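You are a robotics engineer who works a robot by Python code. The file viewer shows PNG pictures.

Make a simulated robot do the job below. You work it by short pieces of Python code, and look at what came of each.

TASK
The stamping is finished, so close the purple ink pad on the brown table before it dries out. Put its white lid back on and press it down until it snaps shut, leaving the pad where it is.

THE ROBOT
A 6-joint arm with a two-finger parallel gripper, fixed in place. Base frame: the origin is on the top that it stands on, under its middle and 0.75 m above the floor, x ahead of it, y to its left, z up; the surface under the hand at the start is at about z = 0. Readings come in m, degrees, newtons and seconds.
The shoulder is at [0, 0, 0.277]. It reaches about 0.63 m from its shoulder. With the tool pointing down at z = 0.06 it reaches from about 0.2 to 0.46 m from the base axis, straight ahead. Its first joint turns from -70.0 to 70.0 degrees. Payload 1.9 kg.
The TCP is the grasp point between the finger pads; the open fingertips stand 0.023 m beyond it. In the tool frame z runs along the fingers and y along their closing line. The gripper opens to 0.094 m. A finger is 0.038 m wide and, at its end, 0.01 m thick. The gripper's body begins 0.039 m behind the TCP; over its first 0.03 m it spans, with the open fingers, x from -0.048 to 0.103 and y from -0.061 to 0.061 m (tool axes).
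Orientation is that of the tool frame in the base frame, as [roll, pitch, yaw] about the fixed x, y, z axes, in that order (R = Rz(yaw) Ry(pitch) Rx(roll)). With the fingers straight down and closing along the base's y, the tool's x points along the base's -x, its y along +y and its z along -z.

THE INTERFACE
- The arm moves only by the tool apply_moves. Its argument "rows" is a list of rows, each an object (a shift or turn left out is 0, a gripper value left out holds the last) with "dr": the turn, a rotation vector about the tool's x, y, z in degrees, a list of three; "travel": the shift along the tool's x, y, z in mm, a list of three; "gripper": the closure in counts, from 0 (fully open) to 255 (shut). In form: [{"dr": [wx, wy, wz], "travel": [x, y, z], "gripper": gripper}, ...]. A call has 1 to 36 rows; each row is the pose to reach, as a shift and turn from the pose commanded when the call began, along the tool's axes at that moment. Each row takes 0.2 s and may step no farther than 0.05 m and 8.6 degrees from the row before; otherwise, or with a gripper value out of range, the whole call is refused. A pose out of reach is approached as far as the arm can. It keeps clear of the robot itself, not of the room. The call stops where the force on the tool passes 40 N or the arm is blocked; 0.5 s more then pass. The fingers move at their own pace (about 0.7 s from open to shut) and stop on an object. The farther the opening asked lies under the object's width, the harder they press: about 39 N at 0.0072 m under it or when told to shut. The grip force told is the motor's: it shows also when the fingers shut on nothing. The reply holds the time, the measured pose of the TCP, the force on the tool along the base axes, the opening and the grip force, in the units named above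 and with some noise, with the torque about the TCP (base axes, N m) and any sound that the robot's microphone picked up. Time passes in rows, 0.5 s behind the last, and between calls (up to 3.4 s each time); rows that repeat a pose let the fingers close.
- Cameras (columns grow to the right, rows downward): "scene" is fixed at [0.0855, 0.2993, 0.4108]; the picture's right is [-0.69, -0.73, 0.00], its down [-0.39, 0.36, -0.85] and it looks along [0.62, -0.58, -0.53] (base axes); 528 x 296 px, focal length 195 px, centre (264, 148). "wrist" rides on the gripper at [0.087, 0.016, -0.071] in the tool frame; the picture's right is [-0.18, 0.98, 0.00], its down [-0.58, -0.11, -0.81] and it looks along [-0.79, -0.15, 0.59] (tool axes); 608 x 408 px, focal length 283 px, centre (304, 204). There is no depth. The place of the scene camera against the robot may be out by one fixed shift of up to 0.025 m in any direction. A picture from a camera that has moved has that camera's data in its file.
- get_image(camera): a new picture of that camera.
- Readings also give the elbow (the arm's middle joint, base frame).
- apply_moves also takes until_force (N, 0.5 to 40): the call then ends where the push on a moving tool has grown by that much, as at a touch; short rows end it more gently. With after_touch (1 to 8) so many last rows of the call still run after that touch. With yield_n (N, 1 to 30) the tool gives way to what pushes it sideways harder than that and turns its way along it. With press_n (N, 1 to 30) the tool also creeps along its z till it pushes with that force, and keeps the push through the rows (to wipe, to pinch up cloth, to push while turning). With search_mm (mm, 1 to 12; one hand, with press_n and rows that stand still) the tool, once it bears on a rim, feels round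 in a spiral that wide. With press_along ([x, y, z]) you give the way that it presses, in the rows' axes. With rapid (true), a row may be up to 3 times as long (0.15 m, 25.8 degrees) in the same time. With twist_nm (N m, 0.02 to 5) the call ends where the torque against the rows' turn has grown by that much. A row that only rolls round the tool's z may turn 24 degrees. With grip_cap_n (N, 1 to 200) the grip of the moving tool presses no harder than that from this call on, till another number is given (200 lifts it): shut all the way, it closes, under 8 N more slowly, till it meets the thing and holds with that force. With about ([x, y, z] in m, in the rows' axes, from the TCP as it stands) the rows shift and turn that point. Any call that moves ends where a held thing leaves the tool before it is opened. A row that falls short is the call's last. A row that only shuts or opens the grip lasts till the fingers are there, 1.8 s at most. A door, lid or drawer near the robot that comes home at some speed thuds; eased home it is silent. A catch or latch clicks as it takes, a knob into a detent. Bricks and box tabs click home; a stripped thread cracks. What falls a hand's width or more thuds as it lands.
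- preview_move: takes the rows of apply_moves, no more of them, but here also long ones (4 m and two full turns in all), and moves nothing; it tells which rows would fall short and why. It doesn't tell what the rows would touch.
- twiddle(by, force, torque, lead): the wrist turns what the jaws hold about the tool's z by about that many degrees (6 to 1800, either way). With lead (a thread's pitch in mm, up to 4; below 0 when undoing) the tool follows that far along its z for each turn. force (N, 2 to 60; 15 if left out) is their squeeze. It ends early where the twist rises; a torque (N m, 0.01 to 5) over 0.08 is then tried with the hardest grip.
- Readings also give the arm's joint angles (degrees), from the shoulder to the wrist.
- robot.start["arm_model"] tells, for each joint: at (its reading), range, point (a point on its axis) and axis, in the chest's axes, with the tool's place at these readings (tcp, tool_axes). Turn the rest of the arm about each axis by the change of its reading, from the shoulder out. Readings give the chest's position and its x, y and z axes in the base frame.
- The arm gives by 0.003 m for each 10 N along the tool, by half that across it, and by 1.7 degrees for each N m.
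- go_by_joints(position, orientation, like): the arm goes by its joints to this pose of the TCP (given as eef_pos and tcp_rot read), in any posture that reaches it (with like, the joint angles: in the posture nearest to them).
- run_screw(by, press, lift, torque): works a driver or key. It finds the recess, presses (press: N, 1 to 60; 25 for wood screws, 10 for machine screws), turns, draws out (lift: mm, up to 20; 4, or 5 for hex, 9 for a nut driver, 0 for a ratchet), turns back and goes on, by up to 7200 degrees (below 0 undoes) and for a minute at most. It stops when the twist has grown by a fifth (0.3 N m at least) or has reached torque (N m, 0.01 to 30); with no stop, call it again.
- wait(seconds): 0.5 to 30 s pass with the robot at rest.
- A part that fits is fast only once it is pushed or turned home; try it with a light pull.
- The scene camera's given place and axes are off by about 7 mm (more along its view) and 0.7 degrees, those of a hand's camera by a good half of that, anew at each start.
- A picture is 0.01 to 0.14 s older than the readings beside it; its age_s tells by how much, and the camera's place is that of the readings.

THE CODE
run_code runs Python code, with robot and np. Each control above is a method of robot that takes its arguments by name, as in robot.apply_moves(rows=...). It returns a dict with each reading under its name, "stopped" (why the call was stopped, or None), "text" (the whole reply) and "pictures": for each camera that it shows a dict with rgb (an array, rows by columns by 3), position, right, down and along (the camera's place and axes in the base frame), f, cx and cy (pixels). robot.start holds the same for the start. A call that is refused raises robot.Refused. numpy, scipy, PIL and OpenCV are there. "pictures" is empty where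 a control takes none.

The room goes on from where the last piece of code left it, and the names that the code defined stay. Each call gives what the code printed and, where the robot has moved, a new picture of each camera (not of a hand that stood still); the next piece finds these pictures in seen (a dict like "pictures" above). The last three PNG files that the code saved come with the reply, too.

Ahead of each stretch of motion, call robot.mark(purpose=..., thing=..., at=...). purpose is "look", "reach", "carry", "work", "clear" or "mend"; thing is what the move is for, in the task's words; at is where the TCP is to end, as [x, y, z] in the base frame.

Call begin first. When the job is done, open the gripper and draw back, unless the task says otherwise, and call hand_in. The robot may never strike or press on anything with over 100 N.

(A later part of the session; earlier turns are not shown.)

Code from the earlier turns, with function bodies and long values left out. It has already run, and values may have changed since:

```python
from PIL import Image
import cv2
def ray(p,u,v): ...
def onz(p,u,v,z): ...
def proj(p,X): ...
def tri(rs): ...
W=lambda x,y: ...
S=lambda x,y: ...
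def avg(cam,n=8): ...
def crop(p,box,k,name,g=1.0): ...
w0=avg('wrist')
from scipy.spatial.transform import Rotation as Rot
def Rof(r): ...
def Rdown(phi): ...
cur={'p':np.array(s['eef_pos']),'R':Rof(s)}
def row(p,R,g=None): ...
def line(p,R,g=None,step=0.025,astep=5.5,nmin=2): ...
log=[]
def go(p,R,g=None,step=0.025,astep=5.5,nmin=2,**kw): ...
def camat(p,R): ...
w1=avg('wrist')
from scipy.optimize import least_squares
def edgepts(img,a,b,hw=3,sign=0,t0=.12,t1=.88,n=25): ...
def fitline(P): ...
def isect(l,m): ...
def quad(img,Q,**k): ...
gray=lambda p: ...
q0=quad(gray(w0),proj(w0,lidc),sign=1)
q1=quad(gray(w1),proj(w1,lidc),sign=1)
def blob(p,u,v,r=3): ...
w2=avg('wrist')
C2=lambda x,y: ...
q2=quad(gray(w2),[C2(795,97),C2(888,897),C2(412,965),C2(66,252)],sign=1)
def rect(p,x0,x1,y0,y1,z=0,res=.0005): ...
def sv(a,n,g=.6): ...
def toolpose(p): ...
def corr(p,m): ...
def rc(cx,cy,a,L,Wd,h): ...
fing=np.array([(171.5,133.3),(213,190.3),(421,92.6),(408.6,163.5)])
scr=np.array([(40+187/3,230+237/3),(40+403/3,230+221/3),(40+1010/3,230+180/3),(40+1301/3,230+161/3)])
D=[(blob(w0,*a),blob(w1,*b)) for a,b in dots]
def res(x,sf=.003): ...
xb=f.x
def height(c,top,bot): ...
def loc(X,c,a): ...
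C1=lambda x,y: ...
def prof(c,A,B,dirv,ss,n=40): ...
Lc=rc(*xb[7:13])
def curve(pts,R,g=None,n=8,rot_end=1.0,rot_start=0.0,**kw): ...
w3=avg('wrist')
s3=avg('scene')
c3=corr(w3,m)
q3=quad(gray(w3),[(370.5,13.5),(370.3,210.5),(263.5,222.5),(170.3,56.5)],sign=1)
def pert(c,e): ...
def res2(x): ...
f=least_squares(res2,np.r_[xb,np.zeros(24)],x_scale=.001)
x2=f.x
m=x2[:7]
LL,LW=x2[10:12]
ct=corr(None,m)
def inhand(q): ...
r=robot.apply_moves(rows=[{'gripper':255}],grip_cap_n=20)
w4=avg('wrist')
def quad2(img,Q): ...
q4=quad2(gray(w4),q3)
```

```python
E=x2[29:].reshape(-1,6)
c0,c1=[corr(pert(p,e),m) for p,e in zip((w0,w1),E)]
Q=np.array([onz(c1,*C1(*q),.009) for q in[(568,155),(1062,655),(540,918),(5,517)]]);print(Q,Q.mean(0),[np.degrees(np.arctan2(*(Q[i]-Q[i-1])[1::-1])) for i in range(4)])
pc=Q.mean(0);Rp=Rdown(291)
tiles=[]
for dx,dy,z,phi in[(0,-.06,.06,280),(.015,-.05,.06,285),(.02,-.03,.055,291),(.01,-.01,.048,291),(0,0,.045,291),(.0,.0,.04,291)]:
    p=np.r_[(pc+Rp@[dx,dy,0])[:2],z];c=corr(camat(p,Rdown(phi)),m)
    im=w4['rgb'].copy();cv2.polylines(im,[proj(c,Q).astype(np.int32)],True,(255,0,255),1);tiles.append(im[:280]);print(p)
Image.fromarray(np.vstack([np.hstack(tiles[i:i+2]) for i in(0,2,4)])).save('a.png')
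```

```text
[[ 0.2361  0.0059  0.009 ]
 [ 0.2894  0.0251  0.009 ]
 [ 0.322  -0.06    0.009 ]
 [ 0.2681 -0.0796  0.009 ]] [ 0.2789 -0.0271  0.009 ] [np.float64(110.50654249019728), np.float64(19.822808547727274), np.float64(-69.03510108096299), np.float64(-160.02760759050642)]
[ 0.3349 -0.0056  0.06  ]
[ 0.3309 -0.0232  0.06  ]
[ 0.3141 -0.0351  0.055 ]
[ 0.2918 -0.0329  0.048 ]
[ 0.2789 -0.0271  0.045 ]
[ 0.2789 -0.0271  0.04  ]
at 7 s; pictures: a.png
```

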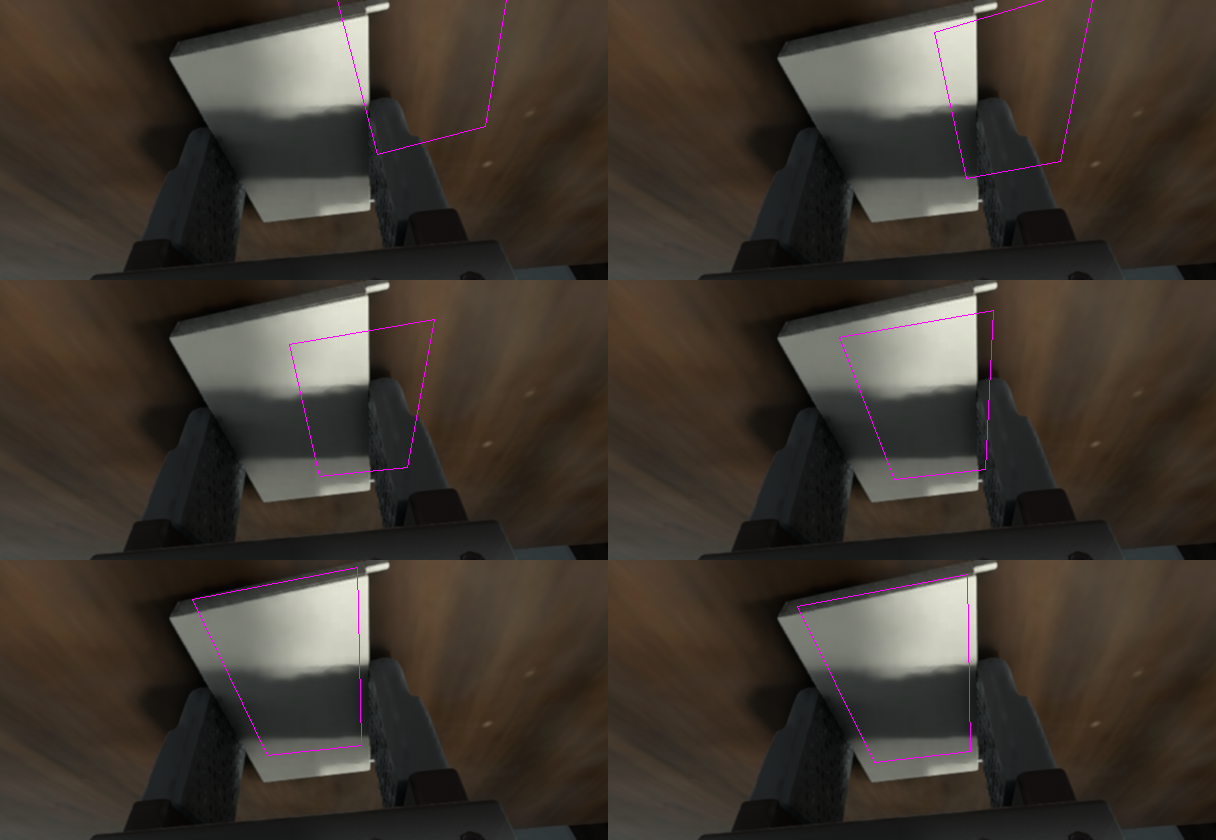

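```python
robot.mark(purpose='carry',thing='white lid',at=[0.279,-0.027,0.031])
r=curve([(.3728,.1524,.075),(.38,.03,.07),(.328,-.022,.055)],Rdown(287),n=13,rot_start=.08)
w5=avg('wrist');s5=avg('scene');c5=corr(w5,m)
print(toolpose(w5),proj(c5,Q))
crop(w5,(340,0,520,190),6,'a.png',.6)
```

```text
time_s: 9.9
eef_pos: [0.3275, -0.0226, 0.0555]
tcp_rot: [180.0, 0.1, -73.0]
force: [-0.6, 0.9, -0.4]
wrist_torque: [0.0, 0.0, 0.0]
grip_width: 0.0583
grip_force: 18.7
joint angles: [3.8, 56.4, 0.0, 101.1, -6.6, 26.0, -117.4]
elbow: [0.2284, -0.0115, 0.3969]
joints allow a turn about the tool's z of: [290.0, -50.0]
chest position: [0.0001, -0.0003, 0.2772]
chest axes: [[1.0, 0.0, 0.0], [0.0, 1.0, 0.0], [0.0, 0.0, 1.0]]
(array([ 0.3269, -0.0222,  0.0544]), array([[ 0.2925, -0.9563,  0.0028],
       [-0.9563, -0.2925, -0.0031],
       [ 0.0038, -0.0018, -1.    ]])) [[445.5295 170.7614]
 [350.2403 185.356 ]
 [320.6802  36.3073]
 [484.8376  -5.9775]]
at 10 s; pictures: scene, wrist, a.png
```

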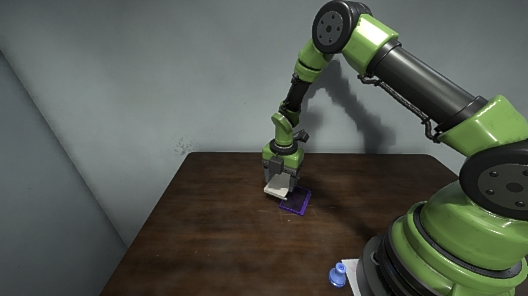

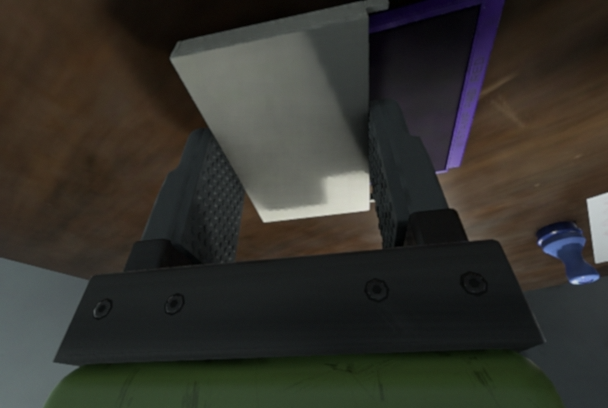

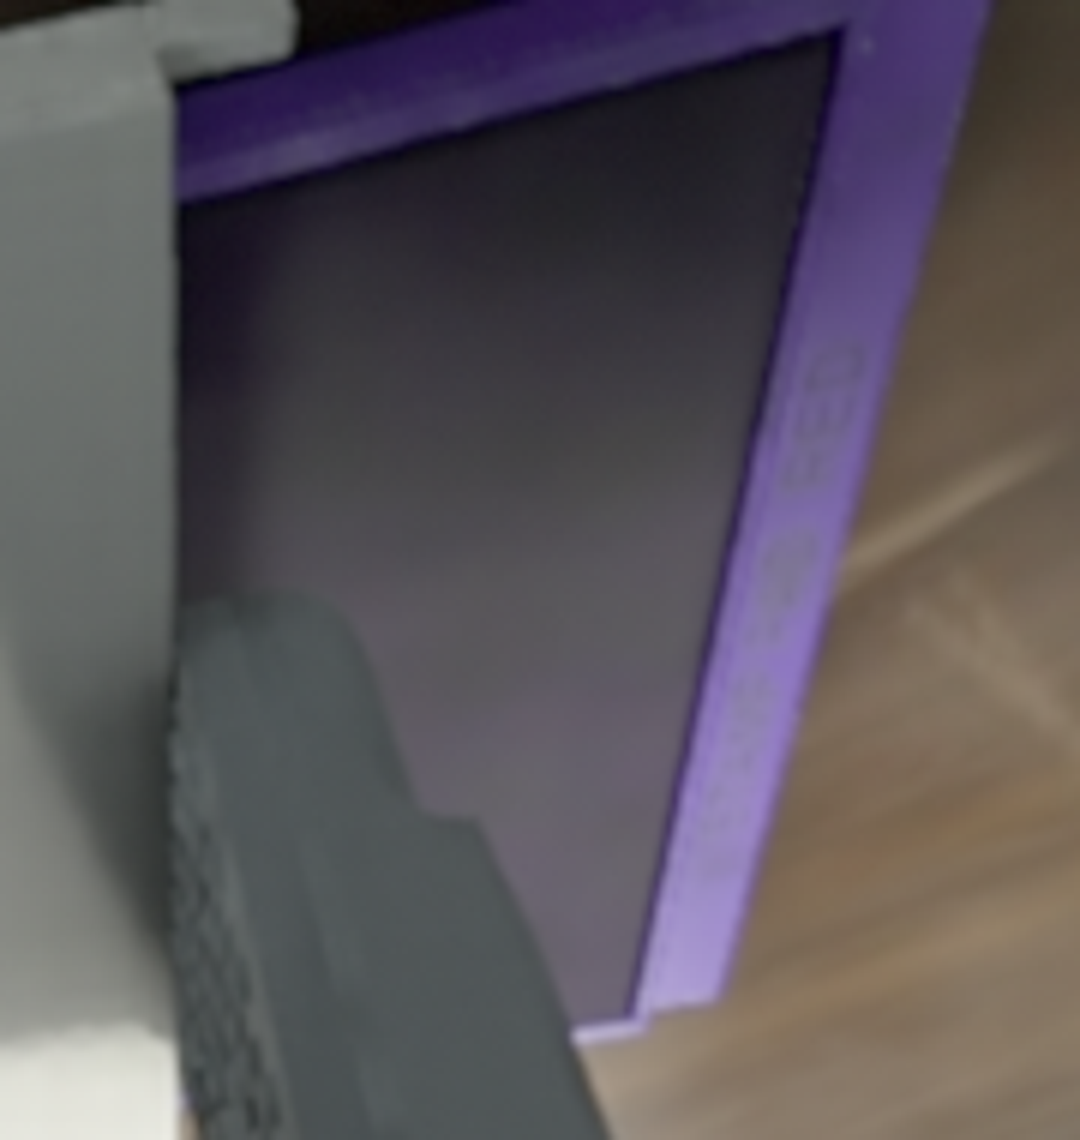

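```python
import matplotlib
```

```text
Traceback (most recent call last):
  File "code19", line 2, in <module>
    import matplotlib
ModuleNotFoundError: No module named 'matplotlib'
at 10 s; pictures: none, as the robot has not moved
```

```python
def rectp(c,pc,phi,z,res=.0001,hx=.055,hy=.043):
    R=Rdown(phi);Y,X=np.meshgrid(np.arange(-hy,hy,res),np.arange(hx,-hx,-res))
    Pw=np.r_[pc[:2],z]+X[...,None]*R[:,0]+Y[...,None]*R[:,1];uv=(proj(c,Pw)-.5).astype(np.float32)
    a=cv2.remap(c['rgbf'].astype(np.float32),uv[...,0],uv[...,1],cv2.INTER_CUBIC)
    a=(255*(np.clip(a,0,255)/255)**.55).astype(np.uint8)
    for x in(-.0456,.0456): a[int((hx-x)/res),::6]=(255,255,0)
    for y in(-.0285,.0285): a[::6,int((hy+y)/res)]=(255,255,0)
    return a
Image.fromarray(np.hstack([rectp(c,pc,290.5,.009) for c in(c1,c5)])).save('a.png')
Image.fromarray(rectp(c0,pc,290.5,.009)).save('b.png')
q5=quad2(gray(w5),q4);print(q5);inhand(q5)
```

```text
[[368.6921  12.7166]
 [369.8086 210.5763]
 [263.8724 222.75  ]
 [170.3733  60.4465]]
lid in tool mm [ 0.3537  0.1868 19.0418] deg [ 1.4961 -0.5612 -0.4739] res [-0.21  1.19  0.88 -1.23  0.29  1.08 -0.42 -1.19]
at 10 s; pictures: a.png, b.png
```

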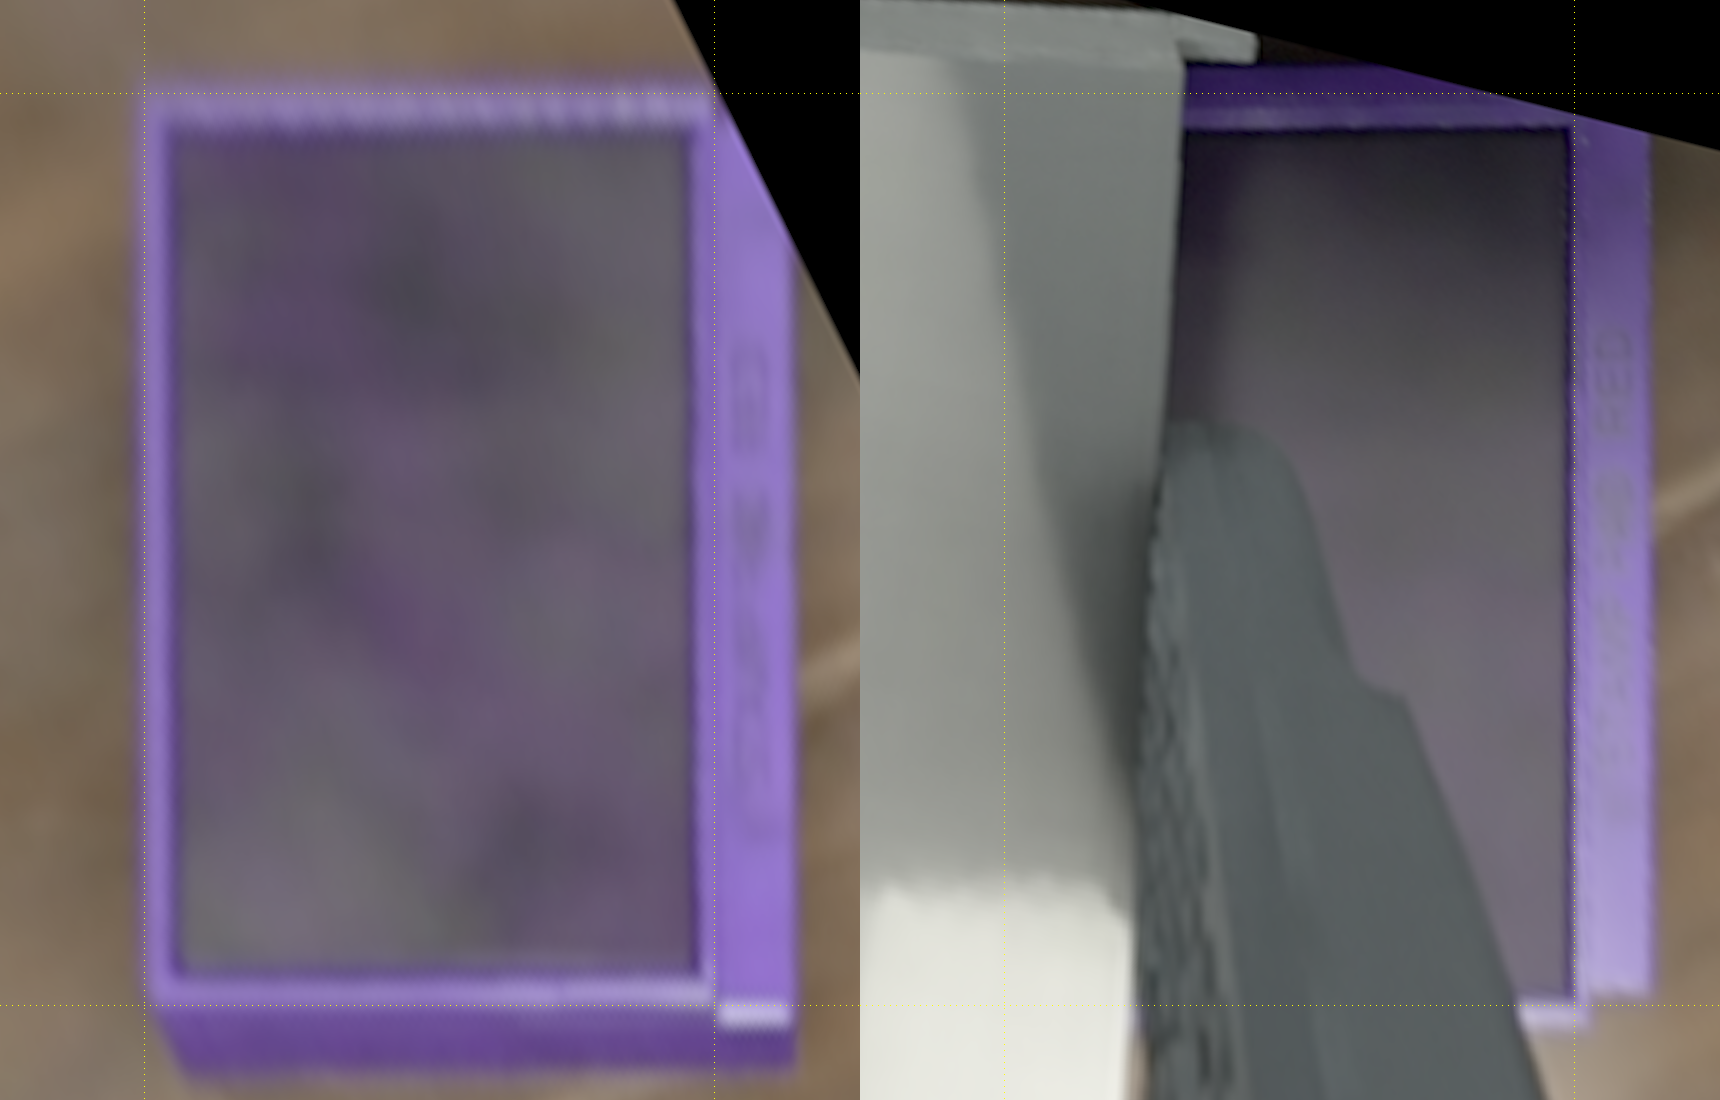

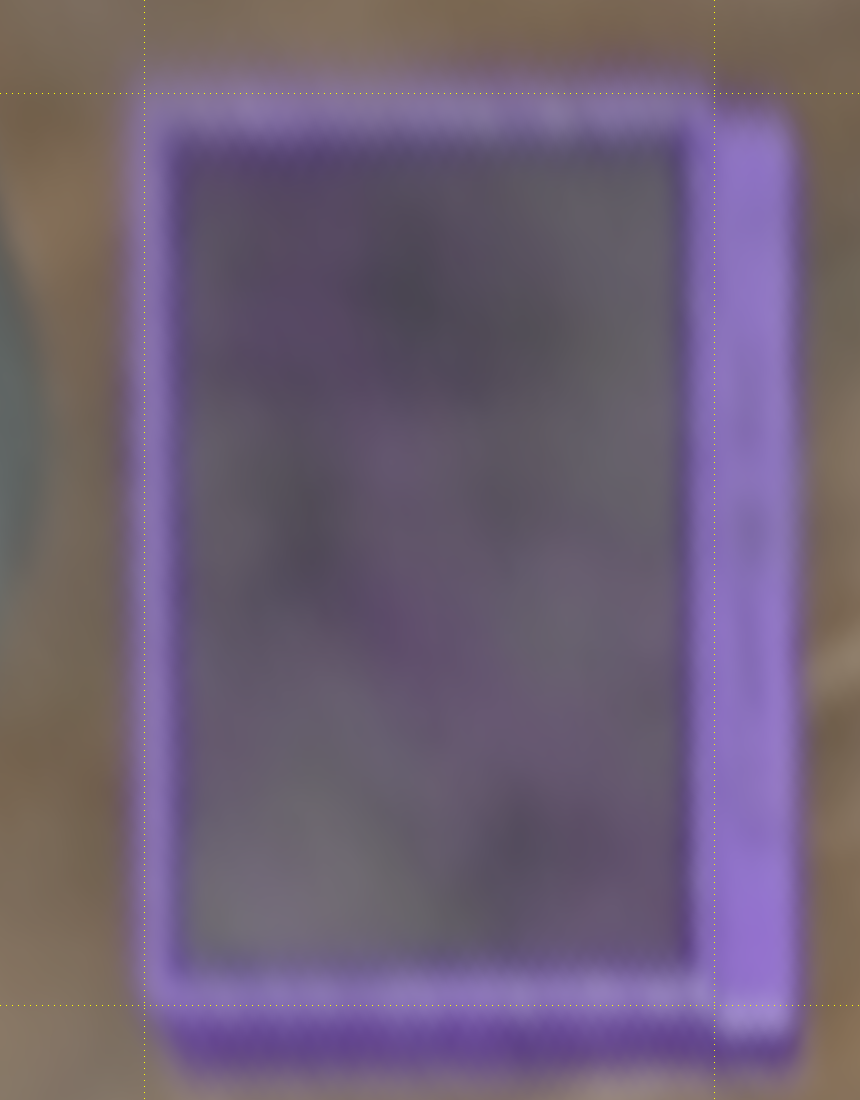

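```python
Rq=Rdown(290.5);pcz=np.r_[pc[:2],.009]
def feat(c,axis,pos,a0,a1,kind):
    ex,ey=(Rq[:,0],Rq[:,1]) if axis==0 else (Rq[:,1],Rq[:,0])
    ss=np.arange(-.003,.003,.00005);pr=prof(c,pcz+ex*pos+ey*a0,pcz+ex*pos+ey*a1,ex,ss).mean(1)
    pr=pr if kind=='ridge' else np.gradient(pr)
    return proj(c,pcz+ex*(pos+ss[np.argmax(pr)])+ey*(a0+a1)/2),pos+ss[np.argmax(pr)]
obs=[]
for vi,c in((0,c0),(1,c1),(4,c5)):
    segs=[]
    if vi<4:
        for a in((-.024,-.005),(.005,.024)): segs+=[(0,.0443,*a,'ridge'),(0,-.0443,*a,'ridge')]
        for a in((-.04,-.015),(.015,.04)): segs+=[(1,-.0277,*a,'ridge'),(1,.0267,*a,'edge')]
    else:
        segs=[(0,.0432,-.008,.005,'ridge'),(0,.0432,.008,.022,'ridge'),(0,-.0463,.0245,.028,'ridge'),(1,.0285,-.04,-.015,'edge'),(1,.0285,.015,.04,'edge')]
    for sg in segs:
        uv,v=feat(c,*sg);obs.append((vi,sg[0],np.sign(sg[1]),sg[4],uv));print(vi,sg,round(v*1000,2))
views=[w0,w1,w2,w3,w5]
def res3(x):
    r=[res2(x[:53])];m=x[:7];E=x[29:59].reshape(-1,6);r.append(E[4]/np.r_[[.0005]*3,[.0017]*3])
    cs=[corr(pert(p,e),m) for p,e in zip(views,E)]
    px,py,pa,L,Wd,h=x[59:65];R=Rdown(np.degrees(pa));r.append([(h-x[20]-.0095)/.001])
    for vi,ax,sg,kind,uv in obs:
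        X=R.T@(onz(cs[vi],*uv,h)-[px,py,h]);r.append([(X[ax]-sg*((L,Wd)[ax]/2-(.001 if kind=='edge' else 0)))/{0:.0005,1:.0003,4:.0002}[vi]])
    B=np.array([[1,1,0],[-1,1,0],[-1,-1,0],[1,-1,0]])*[x[10]/2,x[11]/2,0];y=x[65:71]
    r.append((proj(corr(None,m),Rot.from_rotvec(y[3:]).apply(B)+y[:3])-q4).ravel()/.3);r.append([y[1]/.0002,y[5]/.001,y[3]/.005,y[4]/.005])
    return np.concatenate(r)
f=least_squares(res3,np.r_[x2,np.zeros(6),pc[:2],np.radians(290.5),.089,.055,.009,0,0,.0186,0,0,0],x_scale=.001);x3=f.x
sd=np.sqrt(np.diag(np.linalg.inv(f.jac.T@f.jac)))
print(2*f.cost,len(f.fun)-len(x3),x3[:21],x3[29:59].reshape(-1,6),'pad',x3[59:65],np.degrees(x3[61]),sd[59:65],'lid',x3[65:68]*1000,np.degrees(x3[68:]),sep='\n')
print(f.fun[-40:].round(1))
```

```text
0 (0, 0.0443, -0.024, -0.005, 'ridge') 44.55
0 (0, -0.0443, -0.024, -0.005, 'ridge') -44.7
0 (0, 0.0443, 0.005, 0.024, 'ridge') 44.3
0 (0, -0.0443, 0.005, 0.024, 'ridge') -44.5
0 (1, -0.0277, -0.04, -0.015, 'ridge') -27.6
0 (1, 0.0267, -0.04, -0.015, 'edge') 26.4
0 (1, -0.0277, 0.015, 0.04, 'ridge') -28.1
0 (1, 0.0267, 0.015, 0.04, 'edge') 26.1
1 (0, 0.0443, -0.024, -0.005, 'ridge') 44.55
1 (0, -0.0443, -0.024, -0.005, 'ridge') -44.45
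1 (0, 0.0443, 0.005, 0.024, 'ridge') 44.45
1 (0, -0.0443, 0.005, 0.024, 'ridge') -44.3
1 (1, -0.0277, -0.04, -0.015, 'ridge') -27.3
1 (1, 0.0267, -0.04, -0.015, 'edge') 26.8
1 (1, -0.0277, 0.015, 0.04, 'ridge') -27.7
1 (1, 0.0267, 0.015, 0.04, 'edge') 26.3
4 (0, 0.0432, -0.008, 0.005, 'ridge') 43.0
4 (0, 0.0432, 0.008, 0.022, 'ridge') 43.95
4 (0, -0.0463, 0.0245, 0.028, 'ridge') -46.6
4 (1, 0.0285, -0.04, -0.015, 'edge') 28.4
4 (1, 0.0285, 0.015, 0.04, 'edge') 28.2
50.05258080115945
70
[-0.0024  0.0028  0.0017 -0.004  -0.0018  0.006  -0.      0.3709  0.1515
  0.781   0.0962  0.0607  0.0099  0.0189  0.0492  0.0229  0.0268 -0.0503
  0.0404  0.0222 -0.    ]
[[ 0.0002  0.0002  0.0003  0.0001 -0.001   0.0004]
 [ 0.0002  0.0002 -0.0002 -0.0003 -0.0002  0.0007]
 [-0.001  -0.0002 -0.0004  0.0005  0.0008  0.0004]
 [ 0.0006 -0.0002  0.0006  0.      0.0007 -0.0004]
 [-0.      0.0001 -0.0003 -0.0002 -0.0002 -0.    ]]
pad
[ 0.2775 -0.0269  5.0721  0.089   0.0549  0.0099]
290.60903863034036
[0.0005 0.0006 0.0035 0.0003 0.0003 0.0007]
lid
[ 1.1038  0.0736 18.3362]
[ 0.1504 -0.1877 -0.0639]
[-0.   0.1 -0.6 -0.1 -0.1 -0.   0.5  0.3 -0.1 -0.6 -0.1 -0.  -0.2 -0.3
 -0.   0.2  0.3 -0.7  0.2  0.2  0.3  0.  -0.2 -1.9  2.3 -0.3 -0.5  0.5
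  0.6  0.9 -0.9 -0.6 -0.2  0.4 -0.2 -0.9  0.4 -1.1  0.5 -0.7]
at 10 s; pictures: none, as the robot has not moved
```

```python
m=x3[:7];ct=corr(None,m);LL,LW=x3[10:12];padp=np.r_[x3[59:61],0];Rp=Rdown(290.6)
off=np.array([-.001,-.0001,-.0008])
tgt=padp+Rp@[-.0011,-.001,0]-off;print(tgt)
r=curve([tgt+[0,0,.053],tgt+[0,0,.0415]],Rp,n=6)
w6=avg('wrist');s6=avg('scene');c6=corr(w6,m)
print(toolpose(w6))
crop(w6,(150,0,450,240),4,'a.png',.5)
Image.fromarray(rectp(c6,padp,290.6,.0075)).save('b.png')
crop(s6,(260,170,330,230),16,'c.png',.6)
```

```text
[ 0.2791 -0.0254  0.0008]
time_s: 11.4
eef_pos: [0.277, -0.0255, 0.0418]
tcp_rot: [-179.7, -0.2, -69.4]
force: [0.1, 0.1, -0.2]
wrist_torque: [-0.01, 0.02, -0.01]
grip_width: 0.0583
grip_force: 19.1
joint angles: [5.2, 54.7, 0.0, 116.8, -2.2, 9.5, -118.5]
elbow: [0.2219, -0.0198, 0.4042]
joints allow a turn about the tool's z of: [290.0, -50.0]
chest position: [0.0001, -0.0003, 0.2772]
chest axes: [[1.0, 0.0, 0.0], [0.0, 1.0, 0.0], [0.0, 0.0, 1.0]]
(array([ 0.2788, -0.0274,  0.0415]), array([[ 0.3539, -0.9352,  0.0087],
       [-0.9353, -0.3539, -0.0007],
       [ 0.0038, -0.0078, -1.    ]]))
at 11 s; pictures: scene, wrist, a.png, b.png, c.png
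```

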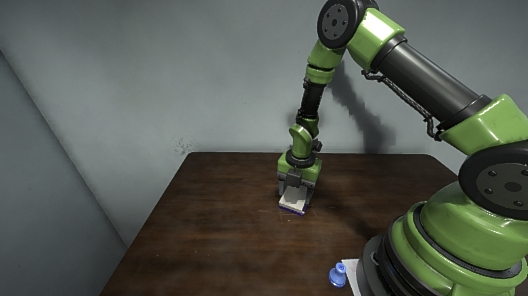

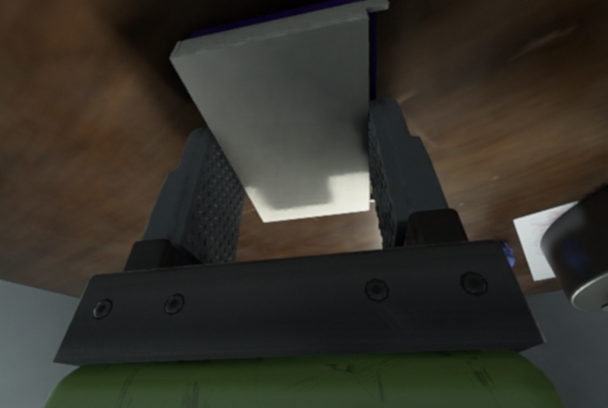

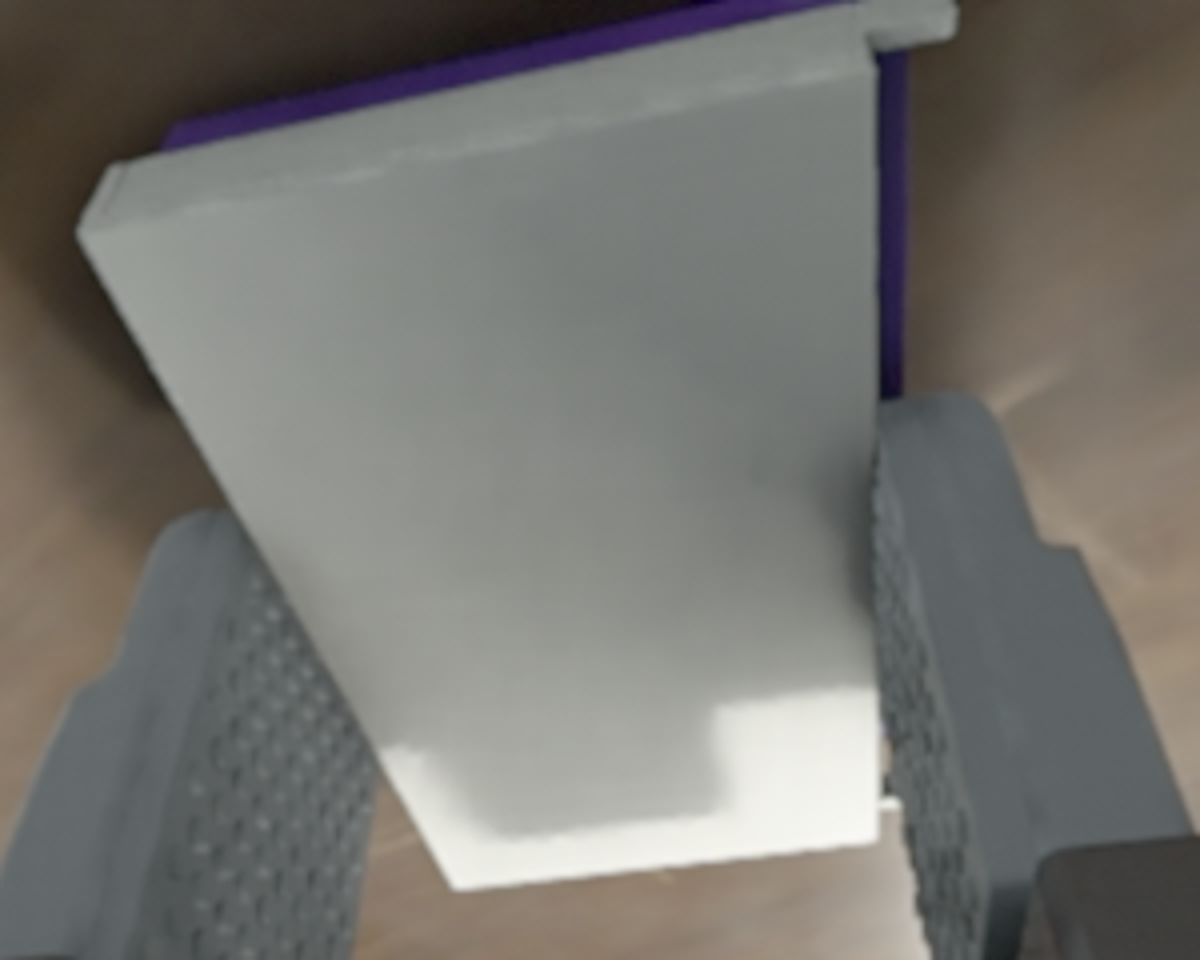

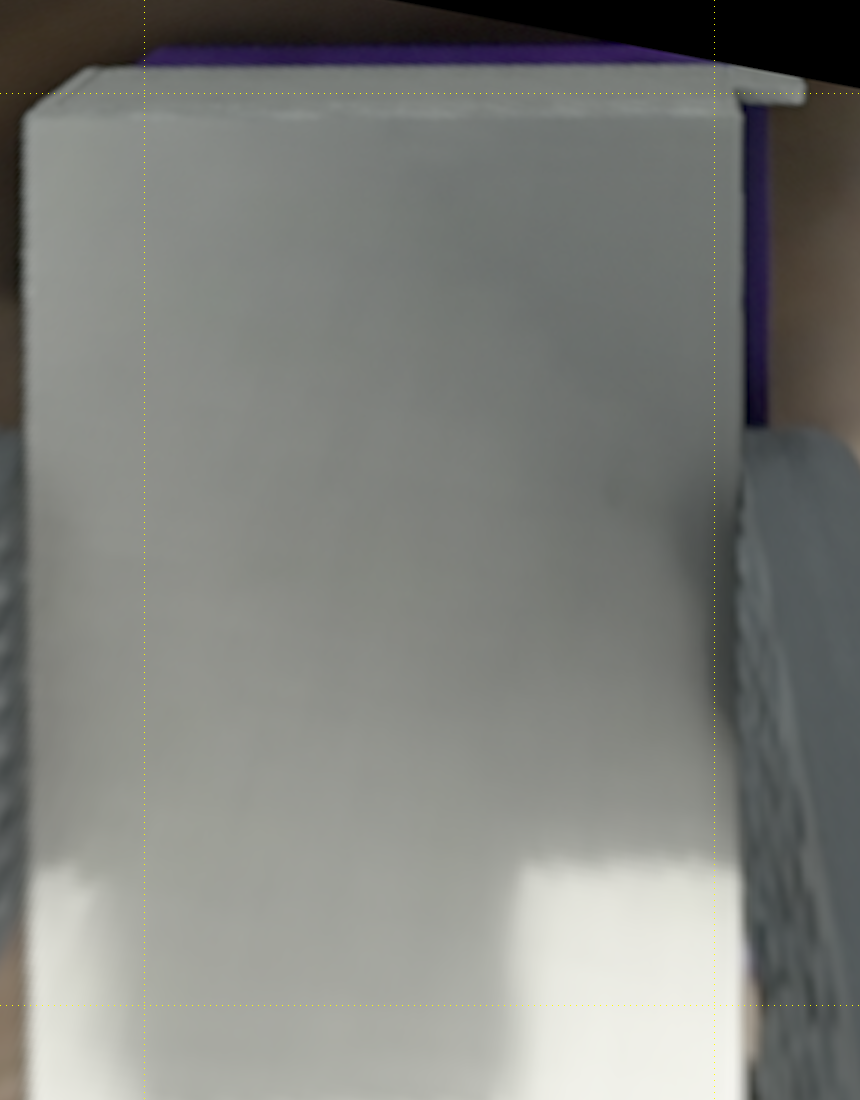

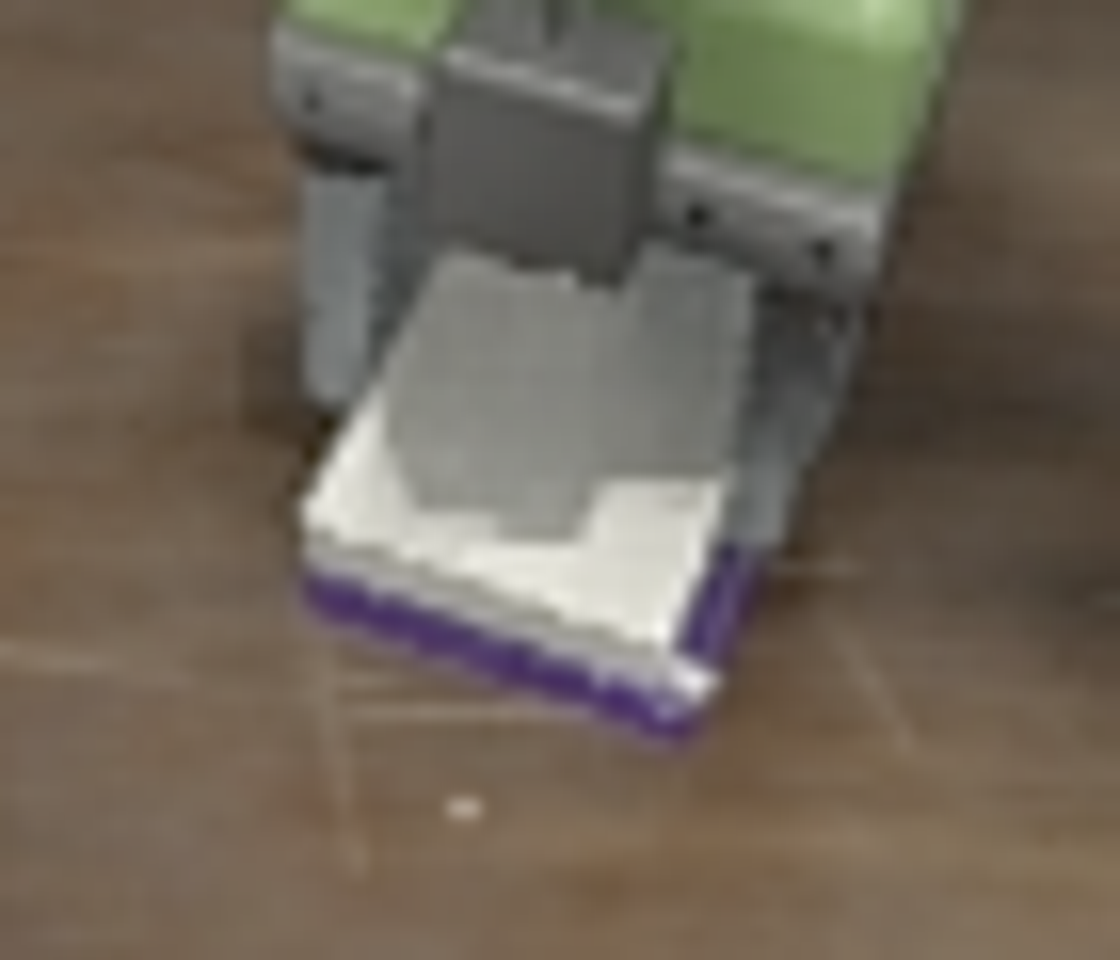

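```python
A=lambda x,y:(150+x/4,y/4)
bl=w6['rgbf'][...,2];g6=gray(w6)
Ep=edgepts(bl,A(180,123),A(680,8),hw=2.5,sign=1,t0=.05,t1=.95)
El=edgepts(g6,A(112,166),A(800,10),hw=2.5,sign=1,t0=.05,t1=.95)
Er=edgepts(w6['rgbf'][...,1],A(908,70),A(903,380),hw=2.5,sign=0,t0=.05,t1=.95)
for zt in(.0405,.0415,.0425):
    P=np.array([onz(ct,*e,zt) for e in Ep]);pf=np.polyfit(P[:,1],P[:,0],1)
    Pr=np.array([onz(ct,*e,zt-.0075) for e in Er])
    print(zt,'pad near edge x',pf[1]*1000,'deg',np.degrees(pf[0]),'corner',onz(ct,*A(177,123),zt)*1000,'ledge y',np.median(Pr[:,1])*1000)
zl=.01834+.0100
P=np.array([onz(ct,*e,zl) for e in El]);pf=np.polyfit(P[:,1],P[:,0],1)
print('lid near edge x',pf[1]*1000,np.degrees(pf[0]),'corner',onz(ct,*A(111,166),zl)*1000,'wall seam',onz(ct,*A(129,164),zl)*1000,'ear',onz(ct,*A(956,38),zl-.004)*1000)
crop(w6,(160,20,220,70),20,'a.png',.5)
crop(w4,(160,20,220,70),20,'b.png',.5)
```

```text
0.0405 pad near edge x 47.2565954556488 deg 0.02432770047563589 corner [ 47.3712 -28.121   40.5   ] ledge y 34.97447517455608
0.0415 pad near edge x 46.91819941027468 deg 0.024327700475570428 corner [ 47.0338 -28.5433  41.5   ] ledge y 35.1356678786625
0.0425 pad near edge x 46.57980336490054 deg 0.024327700475699772 corner [ 46.6964 -28.9656  42.5   ] ledge y 35.296860582768915
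lid near edge x 49.52944596609758 0.05375728249214859 corner [ 49.5094 -29.9034  28.34  ] wall seam [ 49.3692 -28.3751  28.34  ] ear [47.2485 37.0176 24.34  ]
at 11 s; pictures: a.png, b.png
```

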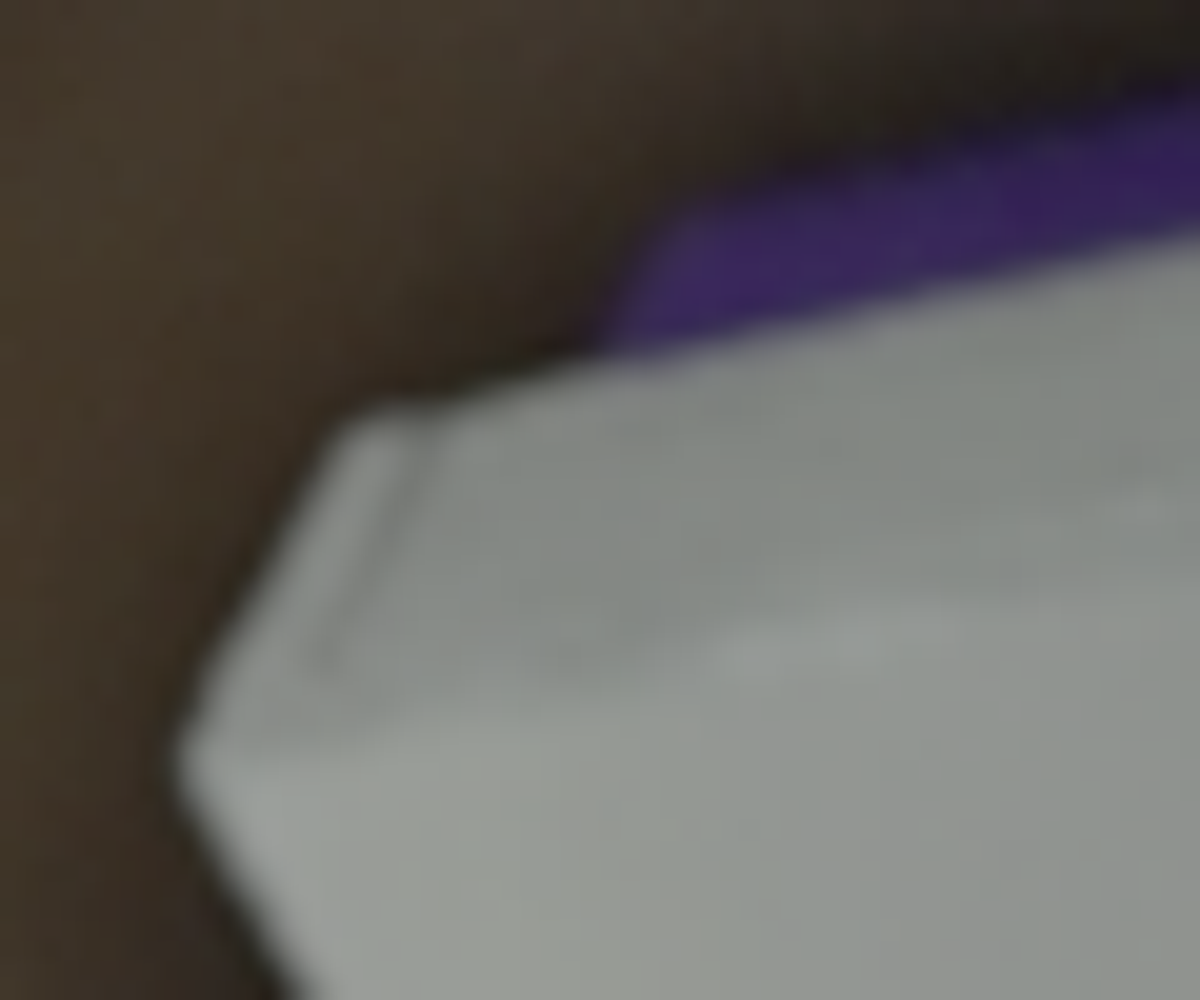

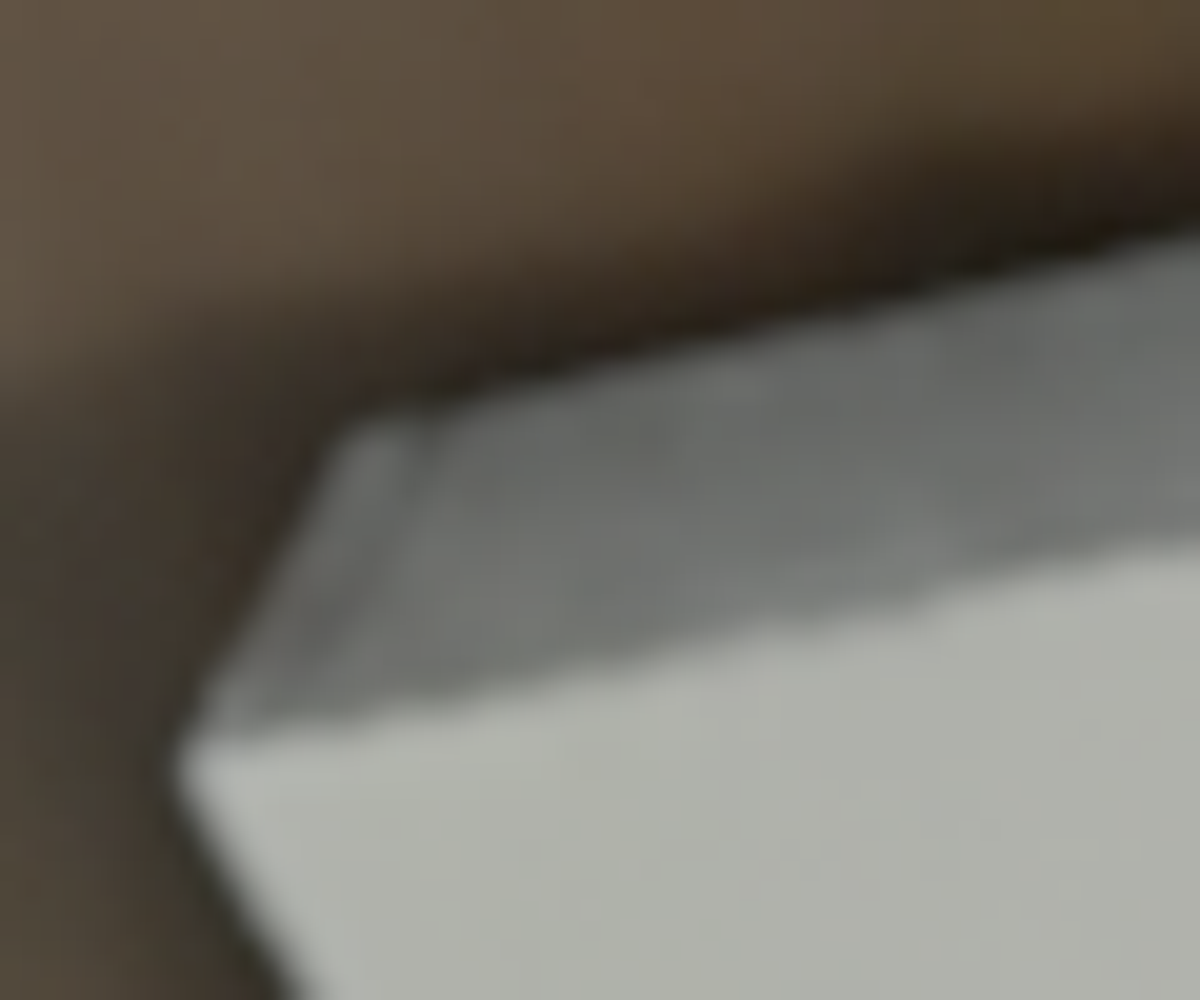

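```python
rows=[{'travel':[0,-1.3,z]} for z in(0.8,2,3.5,5,6.5,8,9.5,11,12.5,14)]
r=robot.apply_moves(rows=rows,until_force=4);log.append(r);print(r['text'])
w7=avg('wrist');s7=avg('scene');print(toolpose(w7))
crop(w7,(150,0,450,240),4,'a.png',.5)
crop(s7,(260,170,330,230),16,'c.png',.6)
```

```text
time_s: 13.7
eef_pos: [0.2801, -0.0256, 0.0336]
tcp_rot: [-179.8, -0.1, -69.3]
force: [0.3, 0.3, 0.5]
wrist_torque: [0.0, 0.02, 0.01]
grip_width: 0.0583
grip_force: 18.7
joint angles: [5.1, 57.0, 0.0, 115.4, -2.0, 8.5, -118.1]
elbow: [0.2261, -0.0199, 0.3983]
joints allow a turn about the tool's z of: [290.0, -60.0]
chest position: [0.0001, -0.0003, 0.2772]
chest axes: [[1.0, 0.0, 0.0], [0.0, 1.0, 0.0], [0.0, 0.0, 1.0]]
stopped in row 9: the force on the tool changed by as much as was asked; the commanded pose now lies on the row's line, as far along as the tool got
(array([ 0.2801, -0.0266,  0.0326]), array([[ 0.3543, -0.9351,  0.0063],
       [-0.9351, -0.3543, -0.0013],
       [ 0.0035, -0.0054, -1.    ]]))
at 14 s; pictures: scene, wrist, a.png, c.png
```

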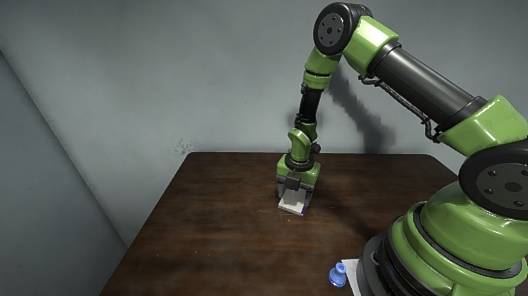

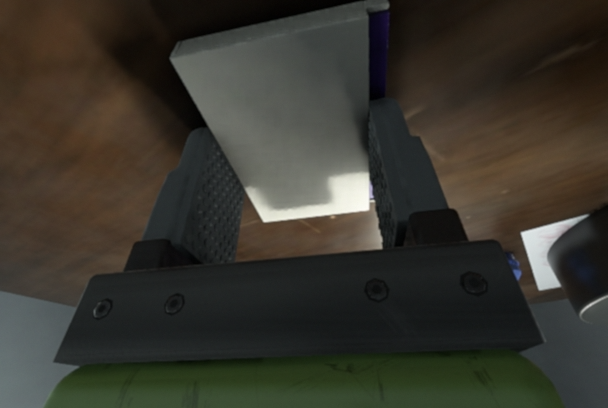

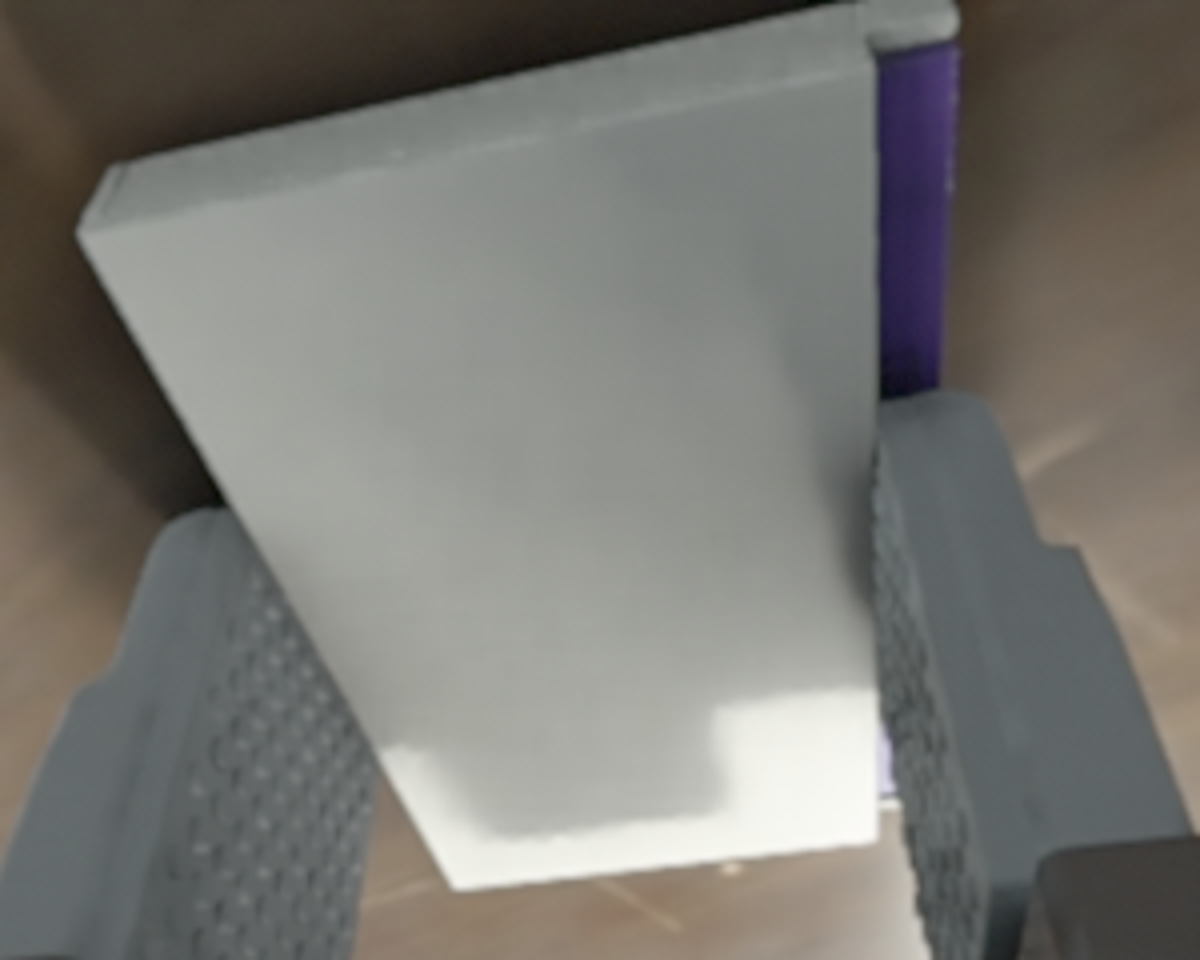

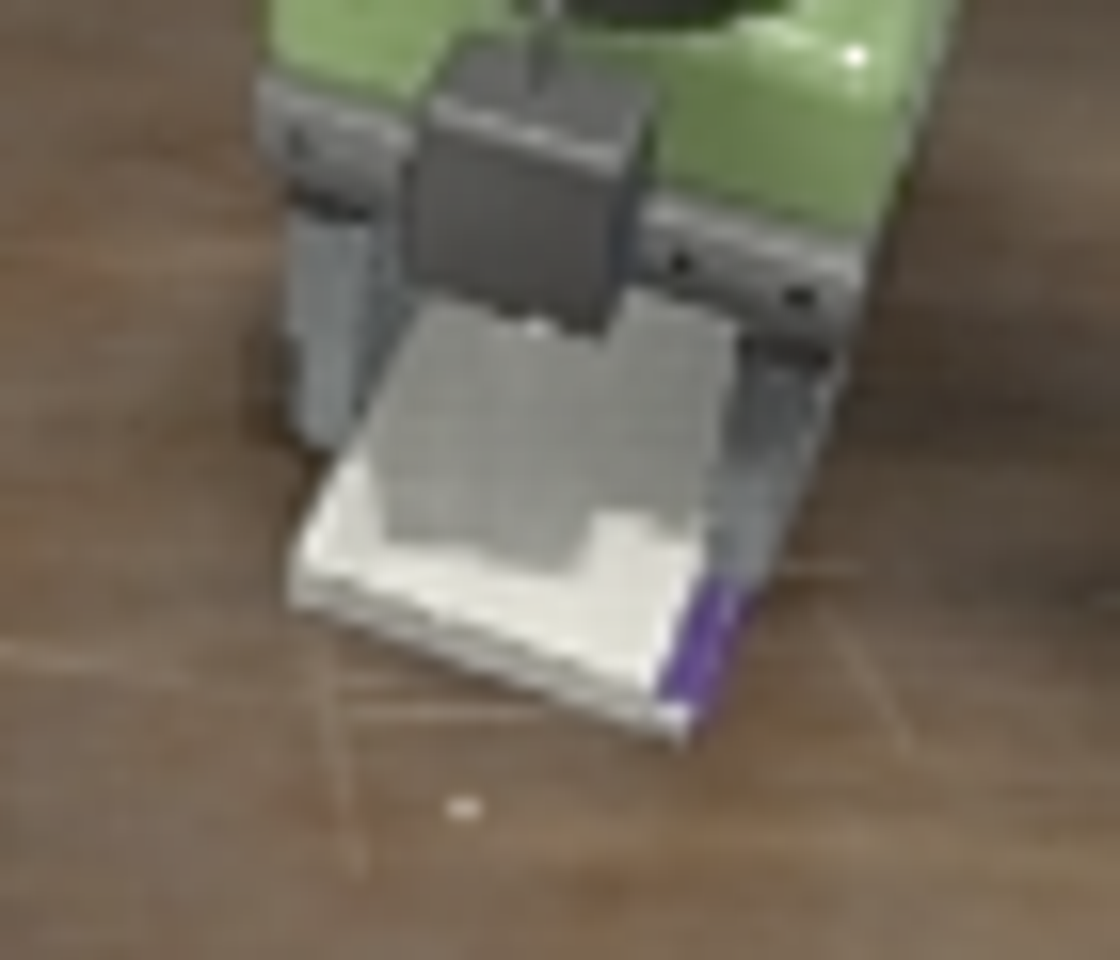

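```python
robot.mark(purpose='work',thing='white lid',at=[0.280,-0.026,0.030])
r=robot.apply_moves(rows=[{'travel':[0,0,0]}]*8,press_n=20);log.append(r);print(r['text'])
w8=avg('wrist');s8=avg('scene');print(toolpose(w8))
crop(w8,(150,0,450,240),4,'a.png',.5)
crop(s8,(260,170,330,230),16,'c.png',.6)
```

```text
time_s: 15.5
eef_pos: [0.2798, -0.0256, 0.0314]
tcp_rot: [-179.8, 0.0, -69.3]
force: [-1.1, 0.0, 18.9]
mean force: [-1.23, -0.02, 16.03]
wrist_torque: [0.02, 0.1, 0.02]
grip_width: 0.0583
grip_force: 19.1
joint angles: [5.1, 57.4, 0.0, 115.2, -1.6, 8.3, -118.5]
elbow: [0.2275, -0.0223, 0.3964]
joints allow a turn about the tool's z of: [290.0, -60.0]
chest position: [0.0001, -0.0003, 0.2772]
chest axes: [[1.0, 0.0, 0.0001], [0.0, 1.0, 0.0], [-0.0001, 0.0, 1.0]]
heard: snap
(array([ 0.2787, -0.0249,  0.0309]), array([[ 0.3542, -0.9352,  0.0045],
       [-0.9352, -0.3542, -0.001 ],
       [ 0.0025, -0.0038, -1.    ]]))
at 16 s; pictures: scene, wrist, a.png, c.png
```

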